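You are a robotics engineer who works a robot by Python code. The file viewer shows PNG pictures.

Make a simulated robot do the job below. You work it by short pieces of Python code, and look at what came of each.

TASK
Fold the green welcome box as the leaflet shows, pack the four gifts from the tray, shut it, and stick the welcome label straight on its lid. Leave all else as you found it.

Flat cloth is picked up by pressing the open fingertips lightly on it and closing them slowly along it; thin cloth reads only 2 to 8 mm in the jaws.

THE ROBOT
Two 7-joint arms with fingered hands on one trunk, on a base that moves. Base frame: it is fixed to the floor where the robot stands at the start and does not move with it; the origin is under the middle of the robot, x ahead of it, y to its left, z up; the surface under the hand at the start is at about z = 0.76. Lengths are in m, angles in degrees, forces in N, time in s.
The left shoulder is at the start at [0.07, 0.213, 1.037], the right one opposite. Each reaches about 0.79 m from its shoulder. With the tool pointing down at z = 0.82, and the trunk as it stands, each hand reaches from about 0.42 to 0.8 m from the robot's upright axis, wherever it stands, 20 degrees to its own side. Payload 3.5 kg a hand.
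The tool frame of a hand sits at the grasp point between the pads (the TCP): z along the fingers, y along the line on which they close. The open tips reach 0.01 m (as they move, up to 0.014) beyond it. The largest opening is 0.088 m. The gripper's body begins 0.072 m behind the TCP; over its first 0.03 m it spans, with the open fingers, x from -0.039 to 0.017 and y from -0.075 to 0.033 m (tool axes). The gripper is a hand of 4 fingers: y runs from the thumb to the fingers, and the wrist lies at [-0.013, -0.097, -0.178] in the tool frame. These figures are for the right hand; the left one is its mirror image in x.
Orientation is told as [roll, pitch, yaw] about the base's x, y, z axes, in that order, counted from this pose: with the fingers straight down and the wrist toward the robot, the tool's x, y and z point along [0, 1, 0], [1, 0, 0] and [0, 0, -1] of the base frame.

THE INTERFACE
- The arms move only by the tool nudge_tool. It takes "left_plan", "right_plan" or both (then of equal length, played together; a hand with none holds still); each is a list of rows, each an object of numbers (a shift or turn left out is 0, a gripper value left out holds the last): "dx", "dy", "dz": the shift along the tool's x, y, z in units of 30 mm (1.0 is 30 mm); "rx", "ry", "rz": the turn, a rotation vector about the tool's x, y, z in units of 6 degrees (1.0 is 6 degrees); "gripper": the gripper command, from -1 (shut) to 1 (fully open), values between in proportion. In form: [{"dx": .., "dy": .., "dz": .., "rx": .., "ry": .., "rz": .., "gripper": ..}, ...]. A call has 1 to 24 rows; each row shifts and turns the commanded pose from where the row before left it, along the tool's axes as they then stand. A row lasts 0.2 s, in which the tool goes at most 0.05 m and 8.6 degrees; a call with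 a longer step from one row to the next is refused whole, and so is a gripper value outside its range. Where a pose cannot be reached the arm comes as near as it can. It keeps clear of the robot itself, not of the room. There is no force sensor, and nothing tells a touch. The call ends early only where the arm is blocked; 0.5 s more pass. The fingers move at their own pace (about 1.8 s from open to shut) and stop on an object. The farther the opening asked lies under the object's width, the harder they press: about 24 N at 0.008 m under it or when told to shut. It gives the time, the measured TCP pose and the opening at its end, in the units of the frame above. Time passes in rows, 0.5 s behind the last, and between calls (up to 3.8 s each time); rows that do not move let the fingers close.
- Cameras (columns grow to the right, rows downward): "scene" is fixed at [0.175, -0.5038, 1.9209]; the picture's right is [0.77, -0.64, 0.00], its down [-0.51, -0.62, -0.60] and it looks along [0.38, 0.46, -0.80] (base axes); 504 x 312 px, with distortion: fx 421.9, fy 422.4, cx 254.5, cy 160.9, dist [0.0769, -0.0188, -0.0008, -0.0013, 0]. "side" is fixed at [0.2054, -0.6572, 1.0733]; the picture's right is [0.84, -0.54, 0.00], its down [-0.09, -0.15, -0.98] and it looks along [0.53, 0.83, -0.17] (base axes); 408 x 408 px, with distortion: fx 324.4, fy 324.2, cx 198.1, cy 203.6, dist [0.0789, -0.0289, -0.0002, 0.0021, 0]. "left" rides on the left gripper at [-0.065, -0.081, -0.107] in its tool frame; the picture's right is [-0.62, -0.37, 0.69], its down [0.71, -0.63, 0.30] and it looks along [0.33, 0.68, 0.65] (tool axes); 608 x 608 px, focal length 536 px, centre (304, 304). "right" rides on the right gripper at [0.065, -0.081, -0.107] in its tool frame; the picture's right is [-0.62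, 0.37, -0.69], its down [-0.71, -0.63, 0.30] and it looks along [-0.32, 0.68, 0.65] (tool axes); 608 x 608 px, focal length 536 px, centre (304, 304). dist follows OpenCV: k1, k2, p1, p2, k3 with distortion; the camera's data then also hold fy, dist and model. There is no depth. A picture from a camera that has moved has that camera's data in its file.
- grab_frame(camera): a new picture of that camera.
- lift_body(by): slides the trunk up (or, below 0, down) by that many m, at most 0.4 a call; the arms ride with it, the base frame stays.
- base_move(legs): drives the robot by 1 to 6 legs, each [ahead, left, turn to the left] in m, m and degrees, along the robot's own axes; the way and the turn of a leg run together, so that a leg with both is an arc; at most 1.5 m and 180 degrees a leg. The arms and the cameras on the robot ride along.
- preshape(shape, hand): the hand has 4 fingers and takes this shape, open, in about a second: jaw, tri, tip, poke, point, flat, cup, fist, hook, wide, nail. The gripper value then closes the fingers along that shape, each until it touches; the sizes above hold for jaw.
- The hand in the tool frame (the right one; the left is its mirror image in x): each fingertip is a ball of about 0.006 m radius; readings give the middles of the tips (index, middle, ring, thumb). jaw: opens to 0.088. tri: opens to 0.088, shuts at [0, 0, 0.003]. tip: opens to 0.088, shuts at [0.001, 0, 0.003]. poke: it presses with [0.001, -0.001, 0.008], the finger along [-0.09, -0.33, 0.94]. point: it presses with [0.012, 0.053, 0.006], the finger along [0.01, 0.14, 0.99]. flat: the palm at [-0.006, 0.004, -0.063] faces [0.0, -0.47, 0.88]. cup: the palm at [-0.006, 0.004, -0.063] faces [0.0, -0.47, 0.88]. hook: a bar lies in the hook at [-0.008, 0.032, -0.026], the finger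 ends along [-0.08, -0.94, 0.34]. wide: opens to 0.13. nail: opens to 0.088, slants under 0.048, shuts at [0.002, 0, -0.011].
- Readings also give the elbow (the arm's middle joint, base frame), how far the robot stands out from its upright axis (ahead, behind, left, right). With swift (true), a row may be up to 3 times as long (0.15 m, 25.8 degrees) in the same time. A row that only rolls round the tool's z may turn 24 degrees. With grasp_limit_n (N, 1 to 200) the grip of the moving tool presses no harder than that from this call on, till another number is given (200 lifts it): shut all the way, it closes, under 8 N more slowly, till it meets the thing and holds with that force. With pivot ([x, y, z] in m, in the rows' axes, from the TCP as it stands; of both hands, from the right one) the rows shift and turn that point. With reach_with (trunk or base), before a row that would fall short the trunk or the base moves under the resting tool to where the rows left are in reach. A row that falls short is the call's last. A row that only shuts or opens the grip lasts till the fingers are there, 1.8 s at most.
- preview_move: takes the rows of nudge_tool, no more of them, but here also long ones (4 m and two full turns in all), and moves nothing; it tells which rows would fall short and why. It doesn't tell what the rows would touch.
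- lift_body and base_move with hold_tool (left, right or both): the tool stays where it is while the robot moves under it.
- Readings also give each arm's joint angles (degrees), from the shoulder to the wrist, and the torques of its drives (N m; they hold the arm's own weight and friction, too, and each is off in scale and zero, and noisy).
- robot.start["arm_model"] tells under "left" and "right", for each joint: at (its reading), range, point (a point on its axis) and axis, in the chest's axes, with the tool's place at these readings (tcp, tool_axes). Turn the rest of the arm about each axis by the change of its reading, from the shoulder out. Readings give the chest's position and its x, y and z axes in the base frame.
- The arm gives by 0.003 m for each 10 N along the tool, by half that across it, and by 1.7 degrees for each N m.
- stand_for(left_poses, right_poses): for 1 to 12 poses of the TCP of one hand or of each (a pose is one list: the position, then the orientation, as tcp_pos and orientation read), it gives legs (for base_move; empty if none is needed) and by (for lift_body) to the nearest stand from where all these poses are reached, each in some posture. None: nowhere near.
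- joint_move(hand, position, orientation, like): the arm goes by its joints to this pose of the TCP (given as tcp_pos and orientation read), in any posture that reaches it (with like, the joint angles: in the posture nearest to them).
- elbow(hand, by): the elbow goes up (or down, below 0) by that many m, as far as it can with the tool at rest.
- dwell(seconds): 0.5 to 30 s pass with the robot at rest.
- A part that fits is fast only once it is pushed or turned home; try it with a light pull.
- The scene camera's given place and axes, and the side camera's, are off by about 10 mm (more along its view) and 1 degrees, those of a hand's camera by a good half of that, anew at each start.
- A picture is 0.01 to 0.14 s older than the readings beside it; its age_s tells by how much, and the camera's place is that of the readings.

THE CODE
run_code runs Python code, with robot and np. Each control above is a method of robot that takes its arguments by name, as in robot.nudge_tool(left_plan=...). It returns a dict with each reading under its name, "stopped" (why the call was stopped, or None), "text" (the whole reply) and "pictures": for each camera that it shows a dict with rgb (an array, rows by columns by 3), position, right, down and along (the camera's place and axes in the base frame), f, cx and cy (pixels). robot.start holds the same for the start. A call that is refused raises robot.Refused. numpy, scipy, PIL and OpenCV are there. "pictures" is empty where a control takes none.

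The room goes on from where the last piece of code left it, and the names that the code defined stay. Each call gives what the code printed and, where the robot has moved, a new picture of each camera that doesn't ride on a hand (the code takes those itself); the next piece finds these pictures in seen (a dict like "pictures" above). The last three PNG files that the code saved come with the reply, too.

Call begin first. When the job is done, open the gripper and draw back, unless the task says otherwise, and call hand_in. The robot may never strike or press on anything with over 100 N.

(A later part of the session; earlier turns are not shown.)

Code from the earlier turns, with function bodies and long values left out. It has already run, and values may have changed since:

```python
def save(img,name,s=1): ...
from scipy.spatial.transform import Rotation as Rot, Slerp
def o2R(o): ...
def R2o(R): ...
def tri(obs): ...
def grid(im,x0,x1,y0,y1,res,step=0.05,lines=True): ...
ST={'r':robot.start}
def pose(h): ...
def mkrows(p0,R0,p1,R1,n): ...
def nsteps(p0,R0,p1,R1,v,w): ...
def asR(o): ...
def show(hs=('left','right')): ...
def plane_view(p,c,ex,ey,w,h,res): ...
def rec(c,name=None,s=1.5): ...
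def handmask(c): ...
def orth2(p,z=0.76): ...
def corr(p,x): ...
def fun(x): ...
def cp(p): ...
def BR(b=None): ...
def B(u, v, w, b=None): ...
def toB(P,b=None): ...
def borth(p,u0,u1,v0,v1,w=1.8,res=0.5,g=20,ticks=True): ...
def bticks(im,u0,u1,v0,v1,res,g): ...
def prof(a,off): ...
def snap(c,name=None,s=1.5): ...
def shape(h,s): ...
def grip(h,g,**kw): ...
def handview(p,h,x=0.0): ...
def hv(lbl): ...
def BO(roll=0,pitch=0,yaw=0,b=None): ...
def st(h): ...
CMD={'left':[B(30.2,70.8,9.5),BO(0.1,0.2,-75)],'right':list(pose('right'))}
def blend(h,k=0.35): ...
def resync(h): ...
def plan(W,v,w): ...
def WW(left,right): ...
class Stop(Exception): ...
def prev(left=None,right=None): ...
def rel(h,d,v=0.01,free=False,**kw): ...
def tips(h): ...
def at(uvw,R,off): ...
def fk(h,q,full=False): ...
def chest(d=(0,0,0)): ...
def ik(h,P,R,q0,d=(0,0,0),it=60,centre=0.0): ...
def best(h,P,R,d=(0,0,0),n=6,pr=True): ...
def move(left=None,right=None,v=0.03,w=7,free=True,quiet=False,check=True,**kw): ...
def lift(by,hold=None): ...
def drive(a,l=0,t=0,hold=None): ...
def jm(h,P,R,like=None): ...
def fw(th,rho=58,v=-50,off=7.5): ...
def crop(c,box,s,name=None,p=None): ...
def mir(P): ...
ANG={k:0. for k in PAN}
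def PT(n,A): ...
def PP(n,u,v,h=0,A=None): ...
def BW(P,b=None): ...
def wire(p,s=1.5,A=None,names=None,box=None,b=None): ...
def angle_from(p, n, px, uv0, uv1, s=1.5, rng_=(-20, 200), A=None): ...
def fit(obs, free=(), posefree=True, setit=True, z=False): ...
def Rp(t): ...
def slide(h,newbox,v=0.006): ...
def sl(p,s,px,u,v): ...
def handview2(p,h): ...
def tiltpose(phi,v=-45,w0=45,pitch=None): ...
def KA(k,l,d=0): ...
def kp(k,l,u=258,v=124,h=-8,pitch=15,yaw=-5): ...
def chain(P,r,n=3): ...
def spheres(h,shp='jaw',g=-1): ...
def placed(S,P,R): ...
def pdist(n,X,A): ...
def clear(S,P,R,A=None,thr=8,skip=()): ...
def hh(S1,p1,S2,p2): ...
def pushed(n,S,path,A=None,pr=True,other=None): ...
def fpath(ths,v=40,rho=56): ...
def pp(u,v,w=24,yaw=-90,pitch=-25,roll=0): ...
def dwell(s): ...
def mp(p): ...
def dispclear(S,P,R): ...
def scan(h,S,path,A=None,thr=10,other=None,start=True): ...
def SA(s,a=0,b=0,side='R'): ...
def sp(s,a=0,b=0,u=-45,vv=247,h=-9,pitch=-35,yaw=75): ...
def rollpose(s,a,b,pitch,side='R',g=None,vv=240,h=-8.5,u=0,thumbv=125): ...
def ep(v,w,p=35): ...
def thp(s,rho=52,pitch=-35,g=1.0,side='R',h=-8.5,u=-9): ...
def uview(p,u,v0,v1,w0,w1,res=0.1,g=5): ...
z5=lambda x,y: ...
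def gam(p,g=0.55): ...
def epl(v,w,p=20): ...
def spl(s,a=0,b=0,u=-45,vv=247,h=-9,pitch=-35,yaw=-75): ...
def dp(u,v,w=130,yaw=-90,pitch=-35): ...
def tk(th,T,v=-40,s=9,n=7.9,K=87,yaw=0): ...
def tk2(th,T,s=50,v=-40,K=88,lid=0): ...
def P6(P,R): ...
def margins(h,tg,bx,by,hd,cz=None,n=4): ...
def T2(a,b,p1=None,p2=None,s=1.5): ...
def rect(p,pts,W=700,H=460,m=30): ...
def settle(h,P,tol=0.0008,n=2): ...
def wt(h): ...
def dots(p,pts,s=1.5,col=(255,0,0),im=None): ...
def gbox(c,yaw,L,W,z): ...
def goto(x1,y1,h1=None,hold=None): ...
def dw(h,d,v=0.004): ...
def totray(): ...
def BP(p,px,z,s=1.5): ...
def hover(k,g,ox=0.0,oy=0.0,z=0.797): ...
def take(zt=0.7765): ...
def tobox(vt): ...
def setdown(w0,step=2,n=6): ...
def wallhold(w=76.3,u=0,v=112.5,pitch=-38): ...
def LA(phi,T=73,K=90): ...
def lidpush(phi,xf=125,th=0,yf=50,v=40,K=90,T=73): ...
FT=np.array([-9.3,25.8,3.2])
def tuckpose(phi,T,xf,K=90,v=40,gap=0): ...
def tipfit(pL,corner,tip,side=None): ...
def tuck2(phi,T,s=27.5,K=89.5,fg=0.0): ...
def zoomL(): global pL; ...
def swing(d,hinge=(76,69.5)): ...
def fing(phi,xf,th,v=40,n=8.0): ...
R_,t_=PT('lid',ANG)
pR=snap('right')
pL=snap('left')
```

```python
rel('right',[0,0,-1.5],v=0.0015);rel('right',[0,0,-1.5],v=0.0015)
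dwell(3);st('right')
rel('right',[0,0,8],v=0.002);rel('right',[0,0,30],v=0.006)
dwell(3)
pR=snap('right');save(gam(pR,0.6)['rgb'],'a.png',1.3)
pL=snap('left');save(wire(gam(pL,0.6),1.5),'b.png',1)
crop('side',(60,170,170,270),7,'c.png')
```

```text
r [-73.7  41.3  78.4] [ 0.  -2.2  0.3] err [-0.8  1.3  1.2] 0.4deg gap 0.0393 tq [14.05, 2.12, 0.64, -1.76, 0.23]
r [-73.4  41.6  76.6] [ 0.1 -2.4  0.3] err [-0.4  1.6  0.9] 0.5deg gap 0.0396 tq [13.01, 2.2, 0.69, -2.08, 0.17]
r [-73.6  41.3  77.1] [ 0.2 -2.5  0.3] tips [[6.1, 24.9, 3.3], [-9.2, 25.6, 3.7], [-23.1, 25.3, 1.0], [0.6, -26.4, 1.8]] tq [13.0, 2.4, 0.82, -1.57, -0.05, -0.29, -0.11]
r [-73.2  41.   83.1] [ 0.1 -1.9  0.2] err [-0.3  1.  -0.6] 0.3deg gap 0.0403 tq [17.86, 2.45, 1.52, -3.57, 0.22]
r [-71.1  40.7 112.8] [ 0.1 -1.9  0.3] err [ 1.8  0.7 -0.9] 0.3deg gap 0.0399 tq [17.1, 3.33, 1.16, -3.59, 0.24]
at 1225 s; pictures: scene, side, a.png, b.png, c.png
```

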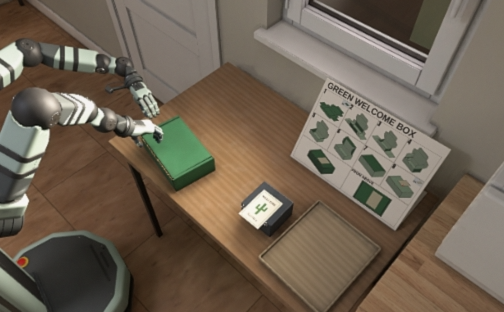

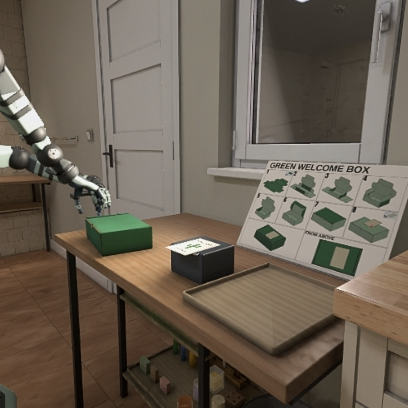

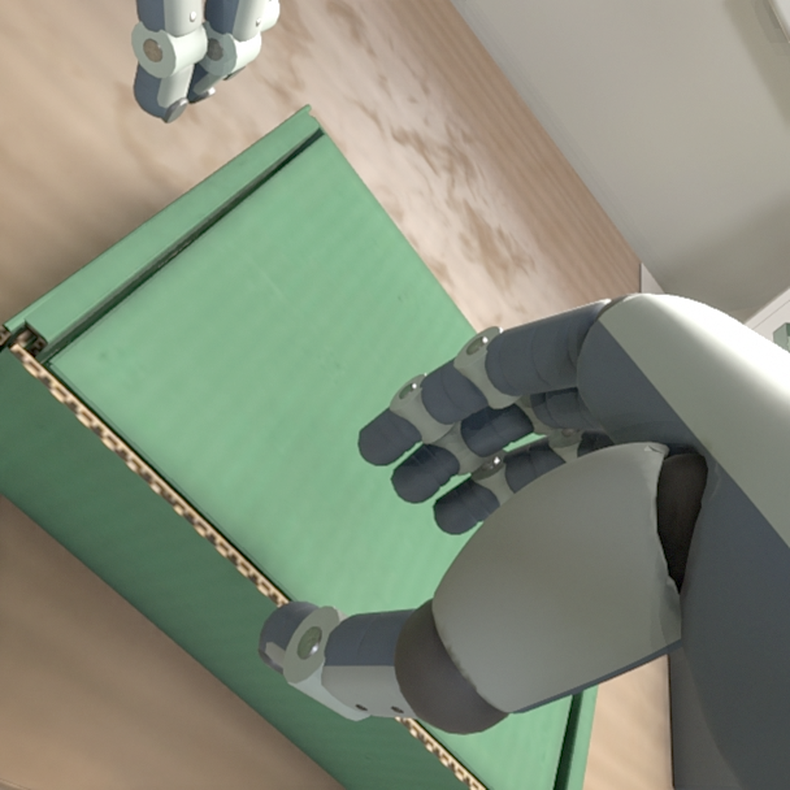

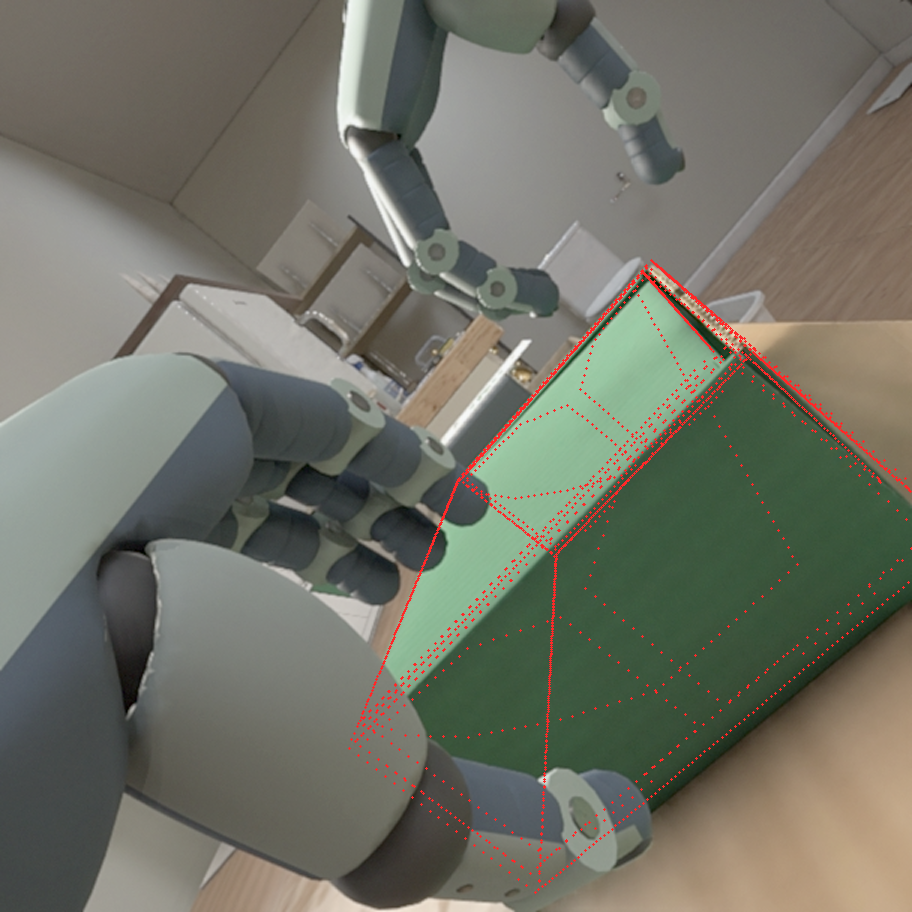

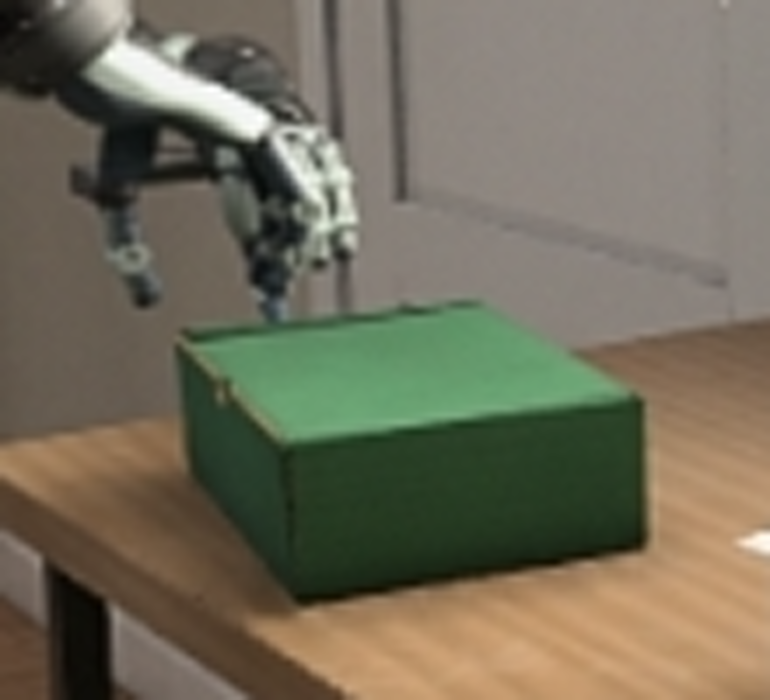

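```python
print(ST['r']['chest position'],ST['r']['trunk travel left (down, up)'])
LO=lambda pitch,yaw=8.9:o2R([0,pitch,yaw])
tp={'pre':([0.50,-0.036,0.85],LO(-80)),'pinch':([0.553,-0.028,0.84],LO(-80)),'up':([0.56,-0.027,0.92],LO(-60)),'up2':([0.53,-0.03,0.92],LO(-75))}
for a in [(-0.1,0.15,0,1.044),(-0.15,0.15,0,0.95),(-0.15,0.2,0,0.9),(-0.2,0.15,0,0.9),(-0.12,0.1,0,0.85),(-0.15,0.25,0,0.85)]: margins('right',tp,*a)
tb={'place':(B(-46,-20,98),BO(0,-73,0)),'above':(B(-46,-20,150),BO(0,-75,0))}
tl={'far':at((45,-20,78),BO(0,-25,-75),np.array([9,35,3])/1000),'view':(B(-10,60,190),BO(0,10,-75))}
for a in [(-0.2,0.5,0,0.95),(-0.15,0.45,0,0.95),(-0.15,0.45,-10,0.9),(-0.18,0.5,-15,0.9),(-0.12,0.45,-10,1.0)]: margins('right',tb,*a);margins('left',tl,*a)
```

```text
[-0.0302, 0.4773, 1.0454] [-0.608, 0.232]
-0.1 0.15 0 1.044 {'pre': 1, 'pinch': 17, 'up': 25, 'up2': 20}
-0.15 0.15 0 0.95 {'pre': 15, 'pinch': 21, 'up': 51, 'up2': 20}
-0.15 0.2 0 0.9 {'pre': 17, 'pinch': 20, 'up': 52, 'up2': 39}
-0.2 0.15 0 0.9 {'pre': 17, 'pinch': 32, 'up': 50, 'up2': 42}
-0.12 0.1 0 0.85 {'pre': 20, 'pinch': 17, 'up': 44, 'up2': 38}
-0.15 0.25 0 0.85 {'pre': 17, 'pinch': 28, 'up': 49, 'up2': 44}
-0.2 0.5 0 0.95 {'place': 26, 'above': 34}
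-0.2 0.5 0 0.95 {'far': None, 'view': None}
-0.15 0.45 0 0.95 {'place': 20, 'above': 22}
-0.15 0.45 0 0.95 {'far': None, 'view': None}
-0.15 0.45 -10 0.9 {'place': 22, 'above': 32}
-0.15 0.45 -10 0.9 {'far': None, 'view': None}
-0.18 0.5 -15 0.9 {'place': 32, 'above': 28}
-0.18 0.5 -15 0.9 {'far': None, 'view': None}
-0.12 0.45 -10 1.0 {'place': 18, 'above': 19}
-0.12 0.45 -10 1.0 {'far': 32, 'view': 16}
at 1225 s; pictures: none, as the robot has not moved
```

```python
grip('right',1)
move(right=(B(-75,-40,175),BO(0,12,15)),left=[(B(-20,220,170),BO(0,-25,-80))],v=0.02)
move(left=(np.array([0.42,0.88,0.96]),o2R([0,0,-40])),v=0.03)
ANG.update(LA(-1.5,88,89.5))
b1=snap('right');save(wire(b1,1.5),'c.png',1)
r=robot.base_move(legs=[[0.04,-0.33,0]]);ST['r']=r;resync('left');resync('right');print(r['robot x, y, heading'],pose('right')[0])
move(right=(np.array([0.555,-0.085,0.925]),o2R([0,15,22])),v=0.02)
l1=snap('right','a.png',1.5)
move(right=(np.array([0.56,-0.10,0.885]),o2R([0,-8,58])),v=0.02)
l2=snap('right','b.png',1.5)
```

```text
l [-19.5 221.1 170.9] [  0.  -25.  -79.8] err [0.5 1.1 0.9] 0.2deg gap 0.0549 tq [9.78, -0.82, 4.27, -2.41, -1.3]
r [-74.8 -39.2 175.6] [ 0.2 11.8 15. ] err [0.2 0.8 0.6] 0.3deg gap 0.0808 tq [16.28, 0.23, 2.03, -4.45, -0.25]
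l [-150.8  527.9  200.1] [ -0.1  -0.1 -36.3] err [-2.1 -0.  -1.4] 0.2deg gap 0.0549 tq [4.54, -9.98, 3.74, -0.69, -1.05]
[-0.0105, 0.1467, -3.5] [ 0.476  -0.0231  0.9347]
r [  44.5 -430.9  165.7] [ 0.4 15.3 25.6] err [-0.7 -3.8 -0.8] 0.5deg gap 0.0808 tq [21.94, -0.52, 2.29, -4.51, -0.51]
r [  51.3 -445.   126.6] [-0.3 -8.1 61.4] err [ 0.2 -3.3  0.1] 0.3deg gap 0.0808 tq [20.79, -1.47, 3.11, -3.61, -1.2]
at 1243 s; pictures: scene, side, c.png, a.png, b.png
```

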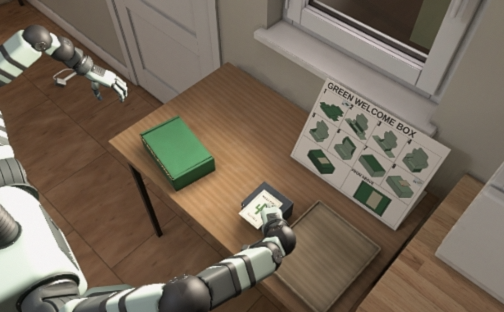

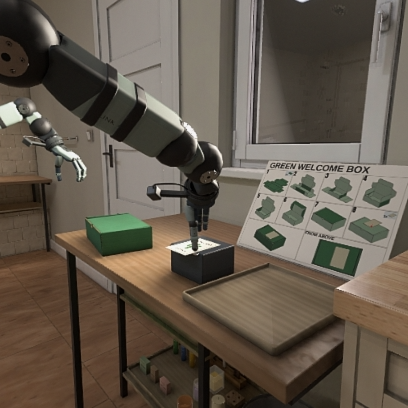

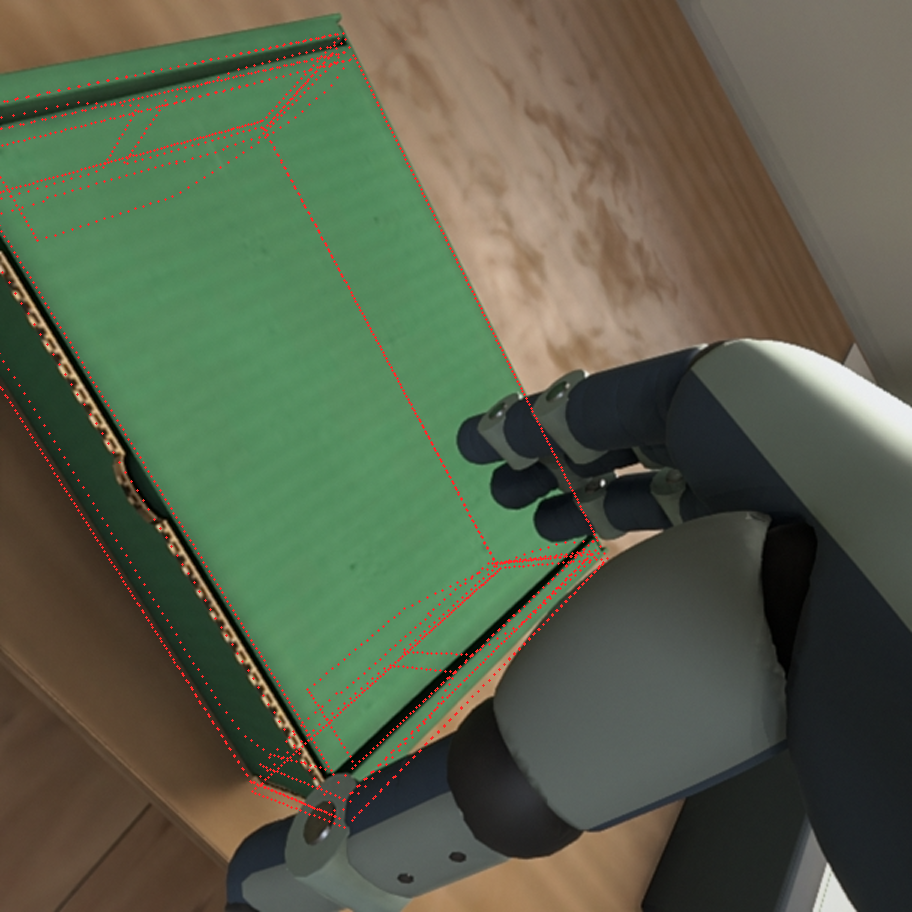

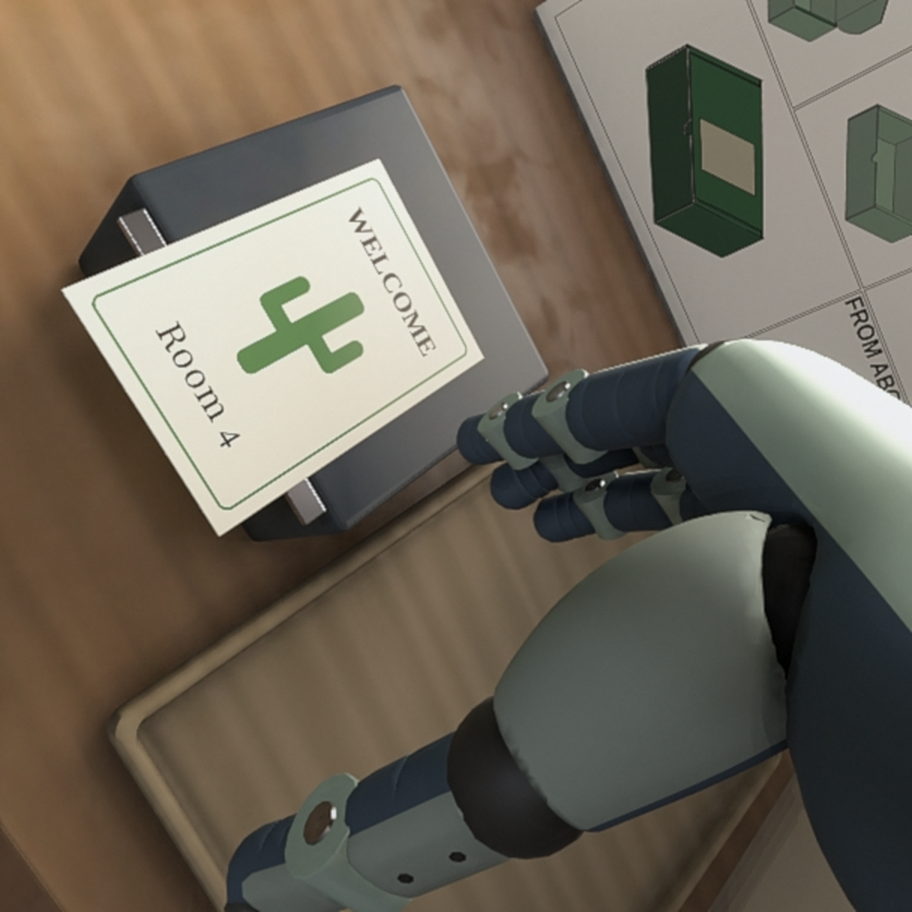

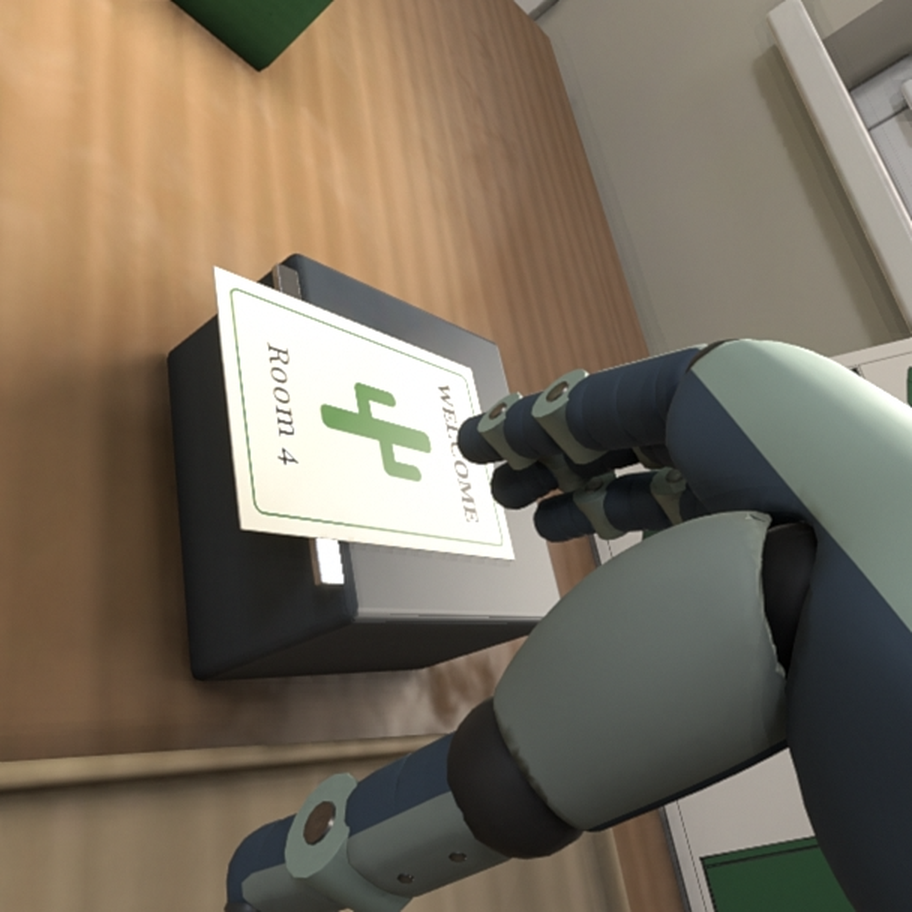

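```python
pts={'nearL':((62,290),(215,267)),'farL':((379,158),(470,367)),'farR':((485,357),(514,559)),'nearR':((220,536),(241,529)),
     'barLnear':((118,218),(272,268)),'barRnear':((306,525),(321,584)),'barRfar':((325,513),(344,584)),'dispNL':((134,177),(297,255)),'dispNR':((344,528),(356,616)),'dispFL':((399,87),(498,345))}
LX={}
for k,(a,b) in pts.items():
    X,e=T2(a,b,l1,l2);LX[k]=X;print(k,X.round(4),e)
L=np.array([LX[k] for k in('nearL','farL','farR','nearR')]);print(np.linalg.norm(np.roll(L,-1,0)-L,axis=1))
ax=(L[1]+L[2]-L[0]-L[3]);print(np.degrees(np.arctan2(ax[1],ax[0])),np.degrees(np.arcsin(ax[2]/np.linalg.norm(ax))))
ax[2]=0;ax/=np.linalg.norm(ax);N0=(L[0]+L[3])/2;print(N0,{k:round((v-N0)@ax*1000,1) for k,v in LX.items()})
```

```text
nearL [0.5424 0.0069 0.8336] [0.0006, 0.0006]
farL [0.6537 0.0248 0.8336] [0.0, 0.0]
farR [ 0.666  -0.0498  0.8331] [0.0001, 0.0001]
nearR [ 0.554  -0.0677  0.8333] [0.0003, 0.0003]
barLnear [0.5651 0.0234 0.8286] [0.0004, 0.0004]
barRnear [ 0.5794 -0.0758  0.8321] [0.0004, 0.0004]
barRfar [ 0.5859 -0.0749  0.8335] [0.0005, 0.0005]
dispNL [0.5736 0.0331 0.83  ] [0.0004, 0.0004]
dispNR [ 0.5909 -0.0821  0.832 ] [0.0008, 0.0008]
dispFL [0.6756 0.0473 0.8322] [0.001, 0.001]
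[0.1127 0.0756 0.1135 0.0755]
9.116668261211686 -0.036294825674591254
[ 0.5482 -0.0304  0.8334] {'nearL': np.float64(0.2), 'farL': np.float64(112.9), 'farR': np.float64(113.3), 'nearR': np.float64(-0.2), 'barLnear': np.float64(25.3), 'barRnear': np.float64(23.6), 'barRfar': np.float64(30.2), 'dispNL': np.float64(35.2), 'dispNR': np.float64(34.0), 'dispFL': np.float64(138.1)}
at 1243 s; pictures: none, as the robot has not moved
```

```python
move(right=[(np.array([0.55,-0.09,0.95]),o2R([0,-8,45])),(np.array([0.55,-0.06,0.99]),o2R([0,-20,10]))],v=0.025)
goto(-0.16,0.16,0)
lift(-0.12)
print(pose('right')[0],pose('left')[0],ST['r']['chest position'],ST['r']['right_joint angles'])
AX=ax.copy();LY=np.array([-AX[1],AX[0],0])
RP=o2R([0,-80,9.1])
PIN=N0+AX*0.0115+LY*0.002-RP@np.array([0,0,0.003])
PRE=PIN-AX*0.05
best('right',PRE,RP,n=8);best('right',PIN,RP,n=8)
prev(right=[(PRE+[-0.0,0,0.05],o2R([0,-55,9])),(PRE,RP),(PIN,RP)])
```

```text
r [  39.1 -401.6  232.3] [  0.  -20.   13.5] err [0.5 0.7 0.8] 0.0deg gap 0.0808 tq [16.44, -0.93, 2.71, -4.53, -0.76]
drive [-0.1595, 0.1592, -3.7] None []
drive [-0.1633, 0.1615, -0.2] None []
lift [-0.1598, 0.1611, 0.9251] None []
[ 0.4133 -0.0107  0.8695] [0.2666 0.5856 0.8392] [-0.1598, 0.1611, 0.9251] [155.1, 27.1, 21.7, 114.1, 15.2, 10.3, -26.8]
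   r margin 21 [  67.   44.   81.   88.  -63.   20. -120.] elbow [ 0.12 -0.24  0.83]
   r margin 17 [115.  -6.  -6.  94.  18.  97.  28.] elbow [ 0.19 -0.03  1.02]
   r margin 13 [114. -10. -19.  94. -22.  97.   1.] elbow [ 0.19 -0.01  1.02]
   r margin 24 [106.   1. -15.  73. -54.  83. -35.] elbow [ 0.2  -0.06  0.98]
   r margin 23 [  74.   36.   72.   71.  -61.   22. -107.] elbow [ 0.15 -0.2   0.84]
   r margin 14 [108.  -9.  -8.  78.  31.  86.  41.] elbow [ 0.19 -0.01  0.99]
every row is in reach
right fingertips at the last pose, as now bent (base frame): [[0.566, -0.02, 0.882], [0.57, -0.033, 0.883], [0.569, -0.048, 0.883], [0.548, -0.028, 0.785]]
at 1253 s; pictures: scene, side
```

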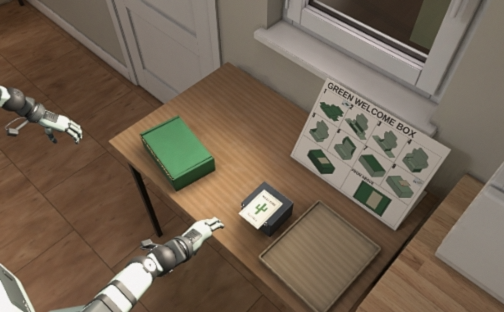

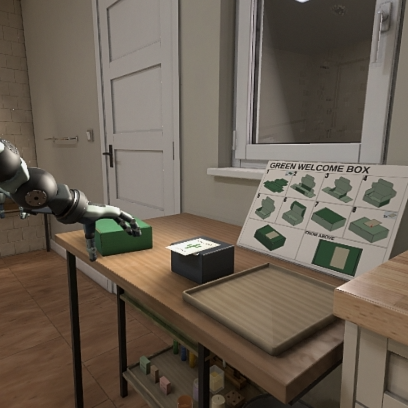

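```python
grip('right',-0.4,grasp_limit_n=10)
move(right=[(PRE+[0,0,0.05],o2R([0,-55,9])),(PRE,RP),(PRE+AX*0.015,RP)],v=0.015,w=5);settle('right',PRE+AX*0.015)
print(ST['r']['right_joint angles'],ST['r']['right_fingertips'])
p=snap('right');save(dots(p,L),'a.png',1)
crop('side',(110,210,250,300),7,'b.png')
```

```text
r [   9.4 -377.6   73.5] [  1.2 -80.   11.4] err [ 0.6 -0.8 -2. ] 0.2deg gap 0.027 tq [22.9, 0.6, 3.44, -1.18, -1.56]
settled [ 1.5 -1.5  1. ]
[88.9, 35.6, 43.6, 80.9, -76.8, 37.4, -104.2] [[0.0049, 0.0188, 0.0031], [-0.0094, 0.0193, 0.0043], [-0.0235, 0.0197, 0.0003], [-0.0001, -0.0205, 0.0021]]
at 1262 s; pictures: scene, side, a.png, b.png
```

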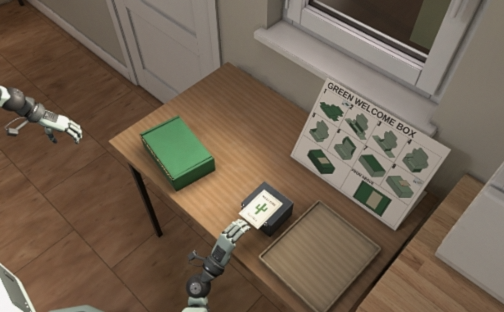

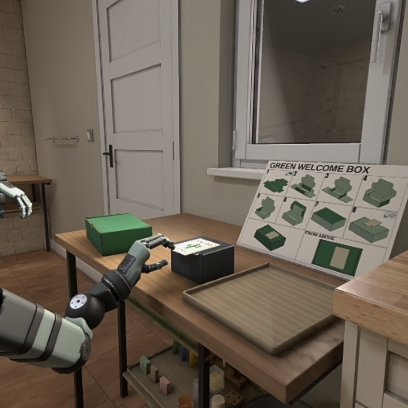

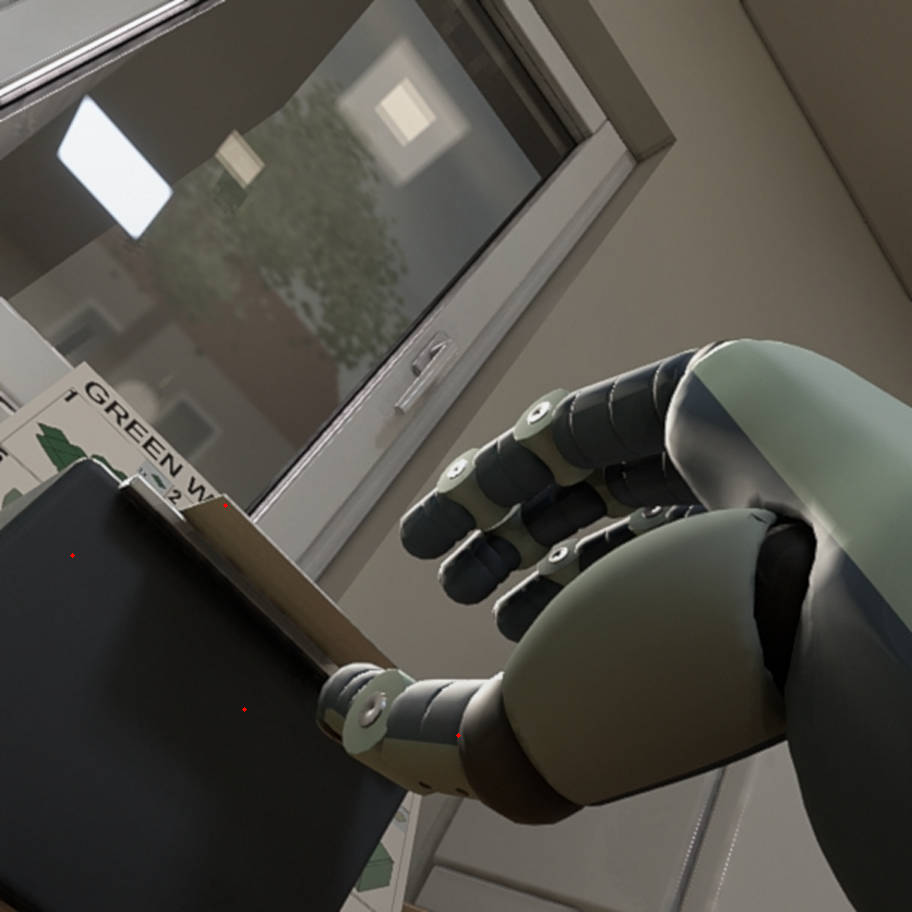

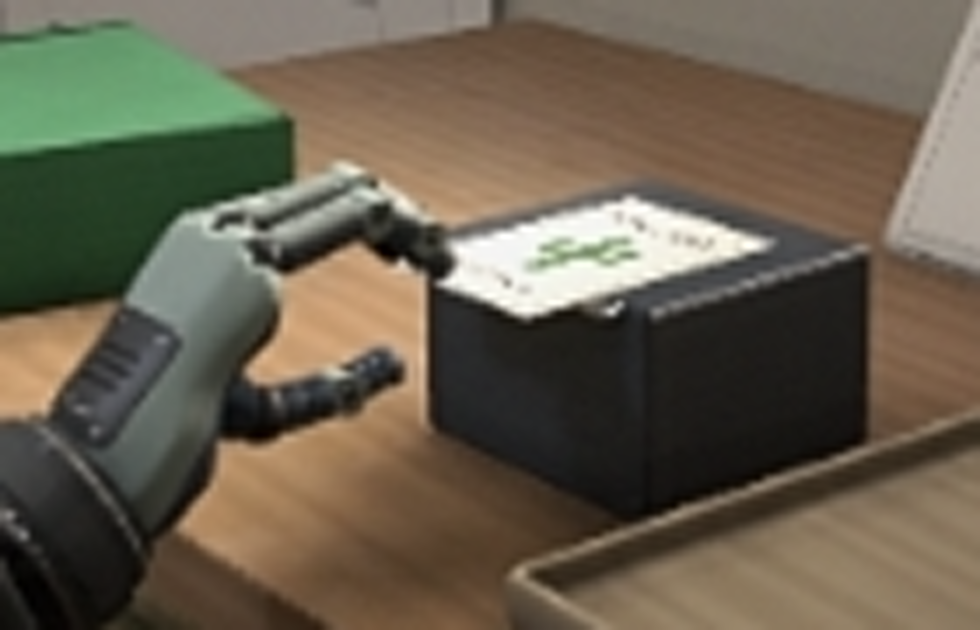

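```python
f=lambda x:(np.array(x)+.5)/1.5-.5
X,e=tri([(l1,*f((62,290))),(l2,*f((215,267))),(p,*f((224,493)))]);print(X,e,X-L[0])
PIN2=PIN+[0,0,0.0015]
dw('right',(PIN2-AX*0.012-pose('right')[0])*1000,v=0.006);dw('right',(PIN2-pose('right')[0])*1000,v=0.004)
print(pose('right')[0]-PIN2,[(round((t-N0)@AX*1000,1),round((t-N0)@LY*1000,1),round((t-N0)[2]*1000,1)) for t in wt('right')])
p=snap('right');save(dots(p,L),'a.png',1)
crop('side',(130,215,250,295),8,'b.png')
```

```text
[0.5421 0.0073 0.8344] [0.0006, 0.0012, 0.0014] [-0.0003  0.0004  0.0008]
r [  31.2 -370.8   77.4] [  1.3 -80.   11.2] err [0.7 0.2 0.3] 0.2deg gap 0.027 tq [22.54, 0.65, 3.65, -1.42, -1.64]
r [  41.1 -368.8   78.6] [  1.2 -79.8  11.5] err [-1.1  0.6  1.9] 0.3deg gap 0.027 tq [23.78, 1.15, 3.52, -1.97, -1.65]
[-0.0018  0.0005  0.0016] [(np.float64(13.2), np.float64(7.6), np.float64(21.6)), (np.float64(14.5), np.float64(-6.7), np.float64(21.8)), (np.float64(10.7), np.float64(-20.8), np.float64(22.9)), (np.float64(5.3), np.float64(2.7), np.float64(-16.9))]
at 1264 s; pictures: scene, side, a.png, b.png
```

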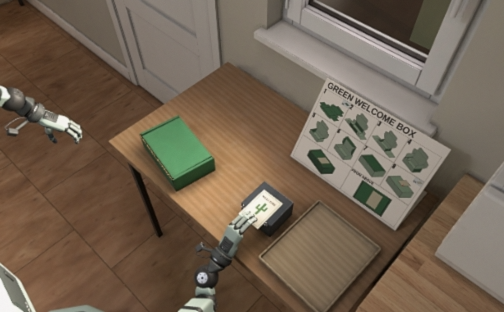

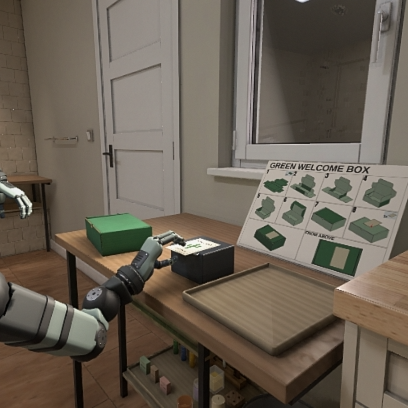

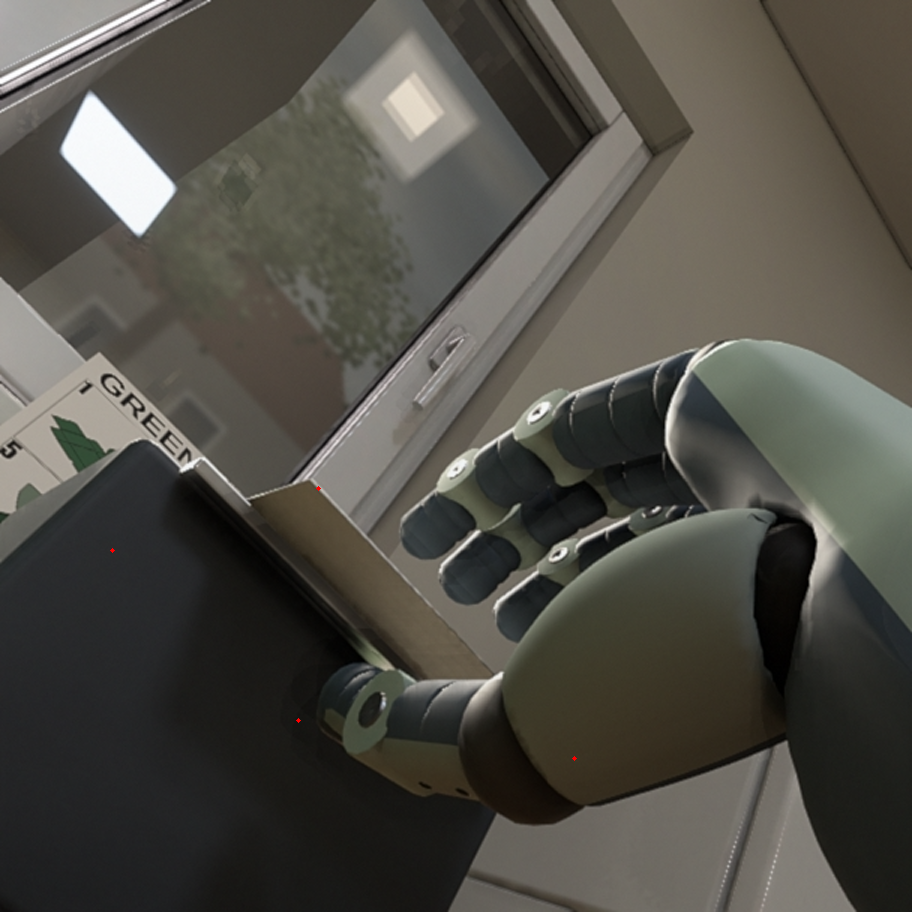

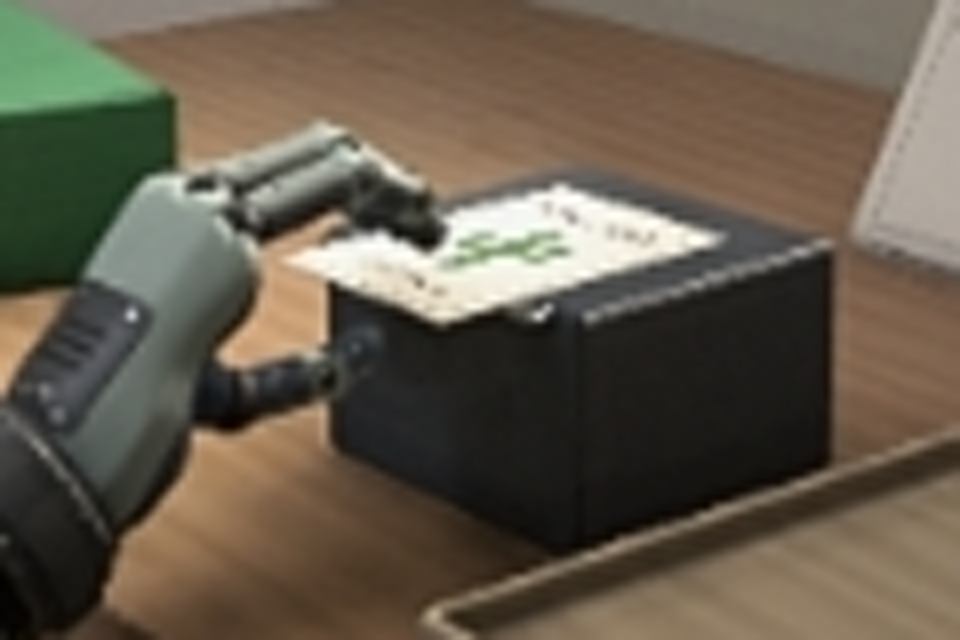

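```python
dw('right',AX*2.5+[0,0,-1],v=0.002)
grip('right',-0.8,grasp_limit_n=7);grip('right',-1);dwell(1.5)
print(ST['r']['right_finger_gap'],ST['r']['right_fingertips'],[(round((t-N0)@AX*1000,1),round((t-N0)@LY*1000,1),round((t-N0)[2]*1000,1)) for t in wt('right')])
p=snap('right');save(dots(p,L),'a.png',1)
crop('side',(130,215,250,295),8,'b.png')
```

```text
r [  42.2 -369.7   76.1] [  1.2 -80.   11.3] err [-2.4 -0.9  0.4] 0.2deg gap 0.027 tq [23.11, 0.77, 3.76, -2.21, -1.72]
0.0001 [[0.0051, 0.0036, 0.0039], [-0.0091, 0.0055, 0.0023], [-0.0229, 0.0037, 0.0012], [-0.0001, -0.0045, 0.0022]] [(np.float64(13.4), np.float64(7.3), np.float64(6.8)), (np.float64(12.1), np.float64(-6.9), np.float64(9.0)), (np.float64(10.7), np.float64(-20.7), np.float64(7.4)), (np.float64(10.3), np.float64(2.1), np.float64(-0.9))]
at 1268 s; pictures: scene, side, a.png, b.png
```

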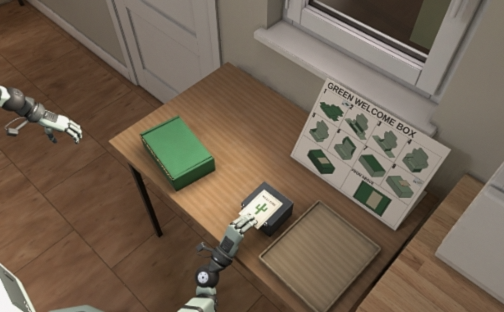

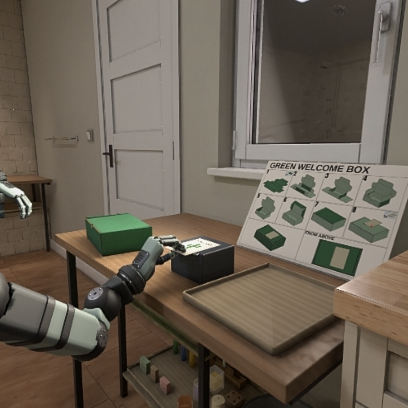

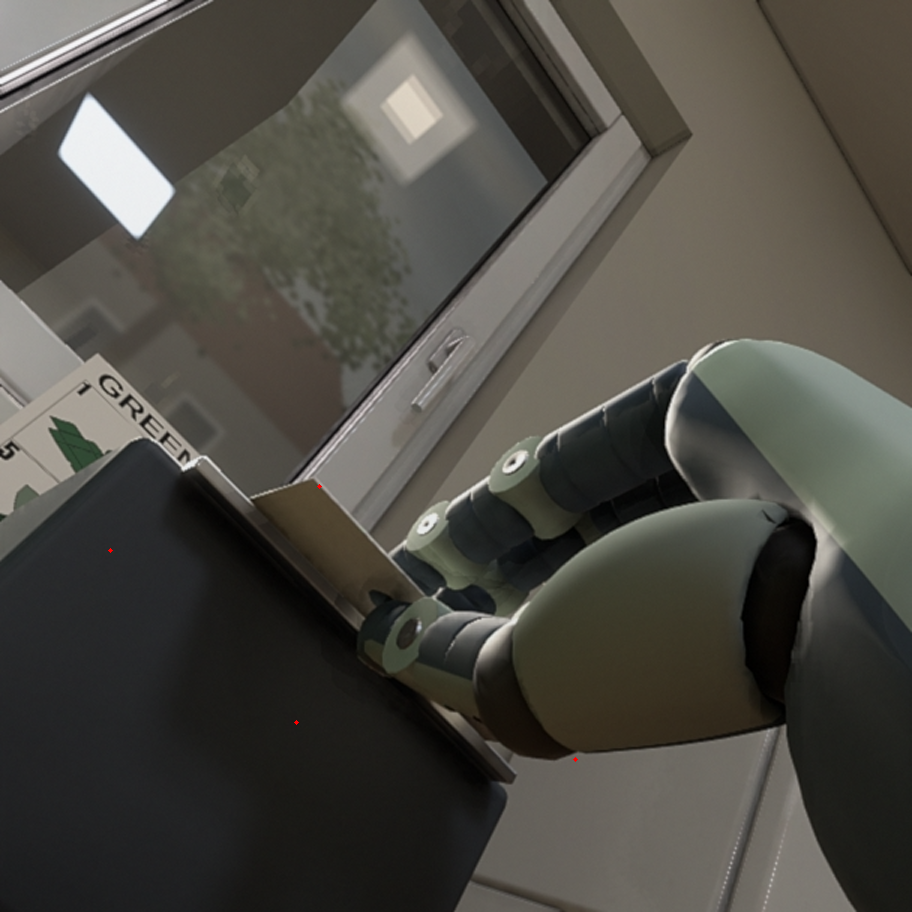

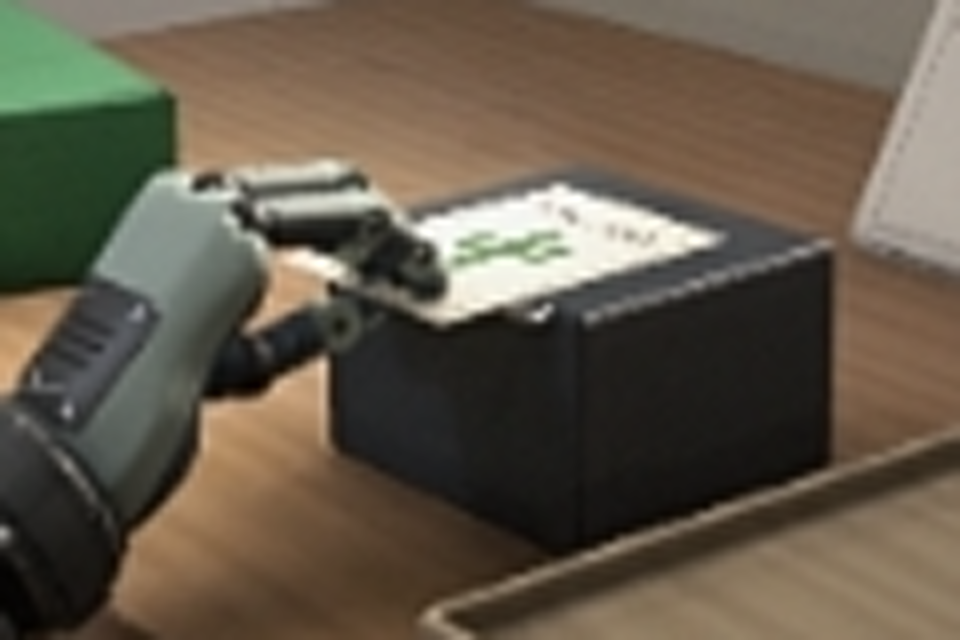

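```python
dw('right',AX*1+[0,0,12],v=0.002)
print(ST['r']['right_finger_gap'],ST['r']['right_fingertips'])
p=snap('right');save(dots(p,L),'a.png',1)
crop('side',(130,205,250,295),8,'b.png')
crop('scene',(220,165,310,250),8,'c.png')
```

```text
r [  43.8 -368.9   87.8] [  1.2 -80.   11.4] err [-1.8 -0.3  0.1] 0.1deg gap 0.0001 tq [23.66, 1.21, 3.6, -1.88, -1.63]
0.0001 [[0.0049, 0.0054, 0.0026], [-0.0083, 0.0031, 0.0028], [-0.0234, 0.0009, 0.0003], [-0.0001, -0.0045, 0.0022]]
at 1270 s; pictures: scene, side, a.png, b.png, c.png
```

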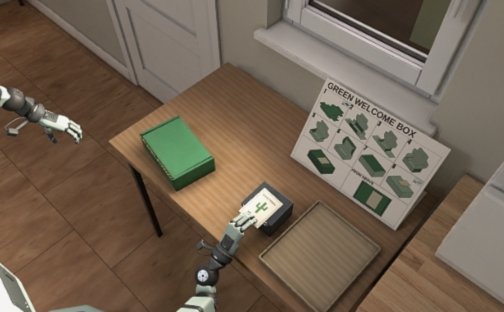

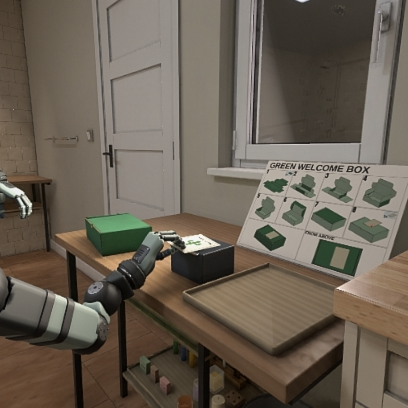

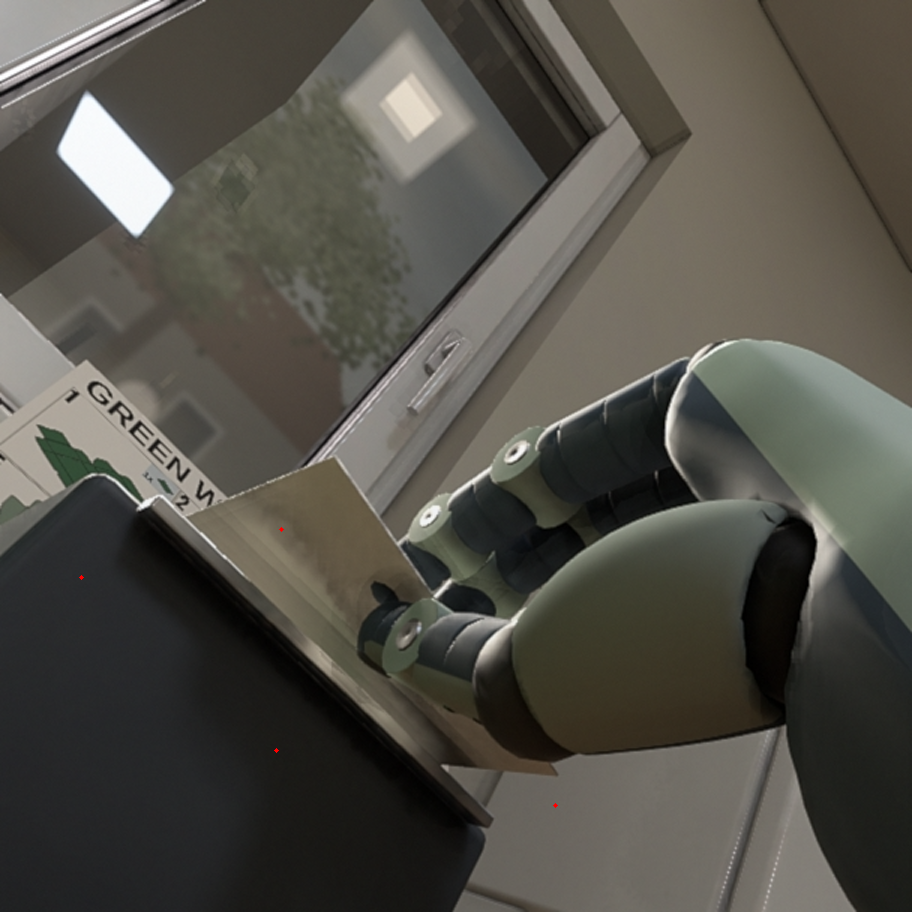

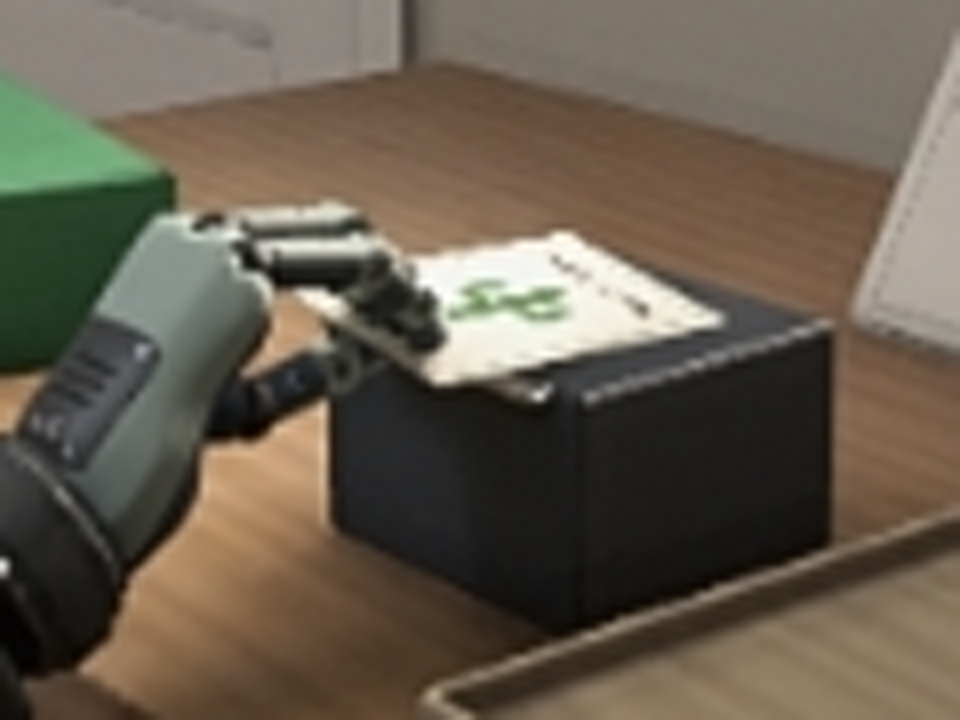

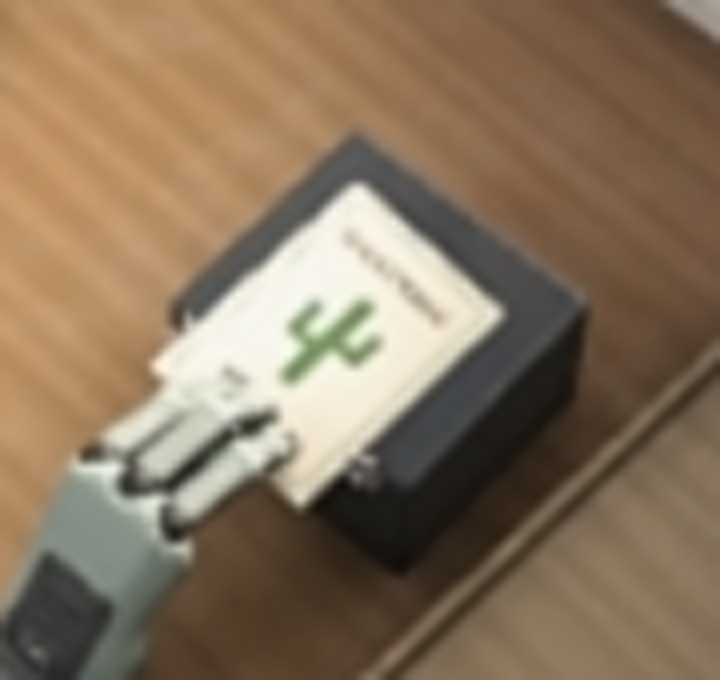

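```python
dw('right',[0,0,20],v=0.003);dw('right',[-10,-1.5,25],v=0.005)
print(ST['r']['right_finger_gap'],ST['r']['right_fingertips'])
p=snap('right');save(p['rgb'],'a.png',1.5)
crop('side',(130,185,250,275),8,'b.png')
crop('scene',(210,155,310,250),8,'c.png')
```

```text
r [  44.5 -366.   110. ] [  1.3 -79.9  11.4] err [-1.1  2.5  2.3] 0.2deg gap 0.0001 tq [24.13, 1.18, 3.65, -1.71, -1.63]
r [  34.6 -369.9  134.7] [  1.3 -80.   11.3] err [-1.1  0.8  2. ] 0.2deg gap 0.0001 tq [22.71, 0.82, 4.24, -2.11, -1.62]
0.0001 [[0.0052, 0.0051, 0.0041], [-0.0083, 0.0031, 0.0028], [-0.0227, -0.0002, -0.0006], [0.0008, -0.0049, 0.0019]]
at 1273 s; pictures: scene, side, a.png, b.png, c.png
```

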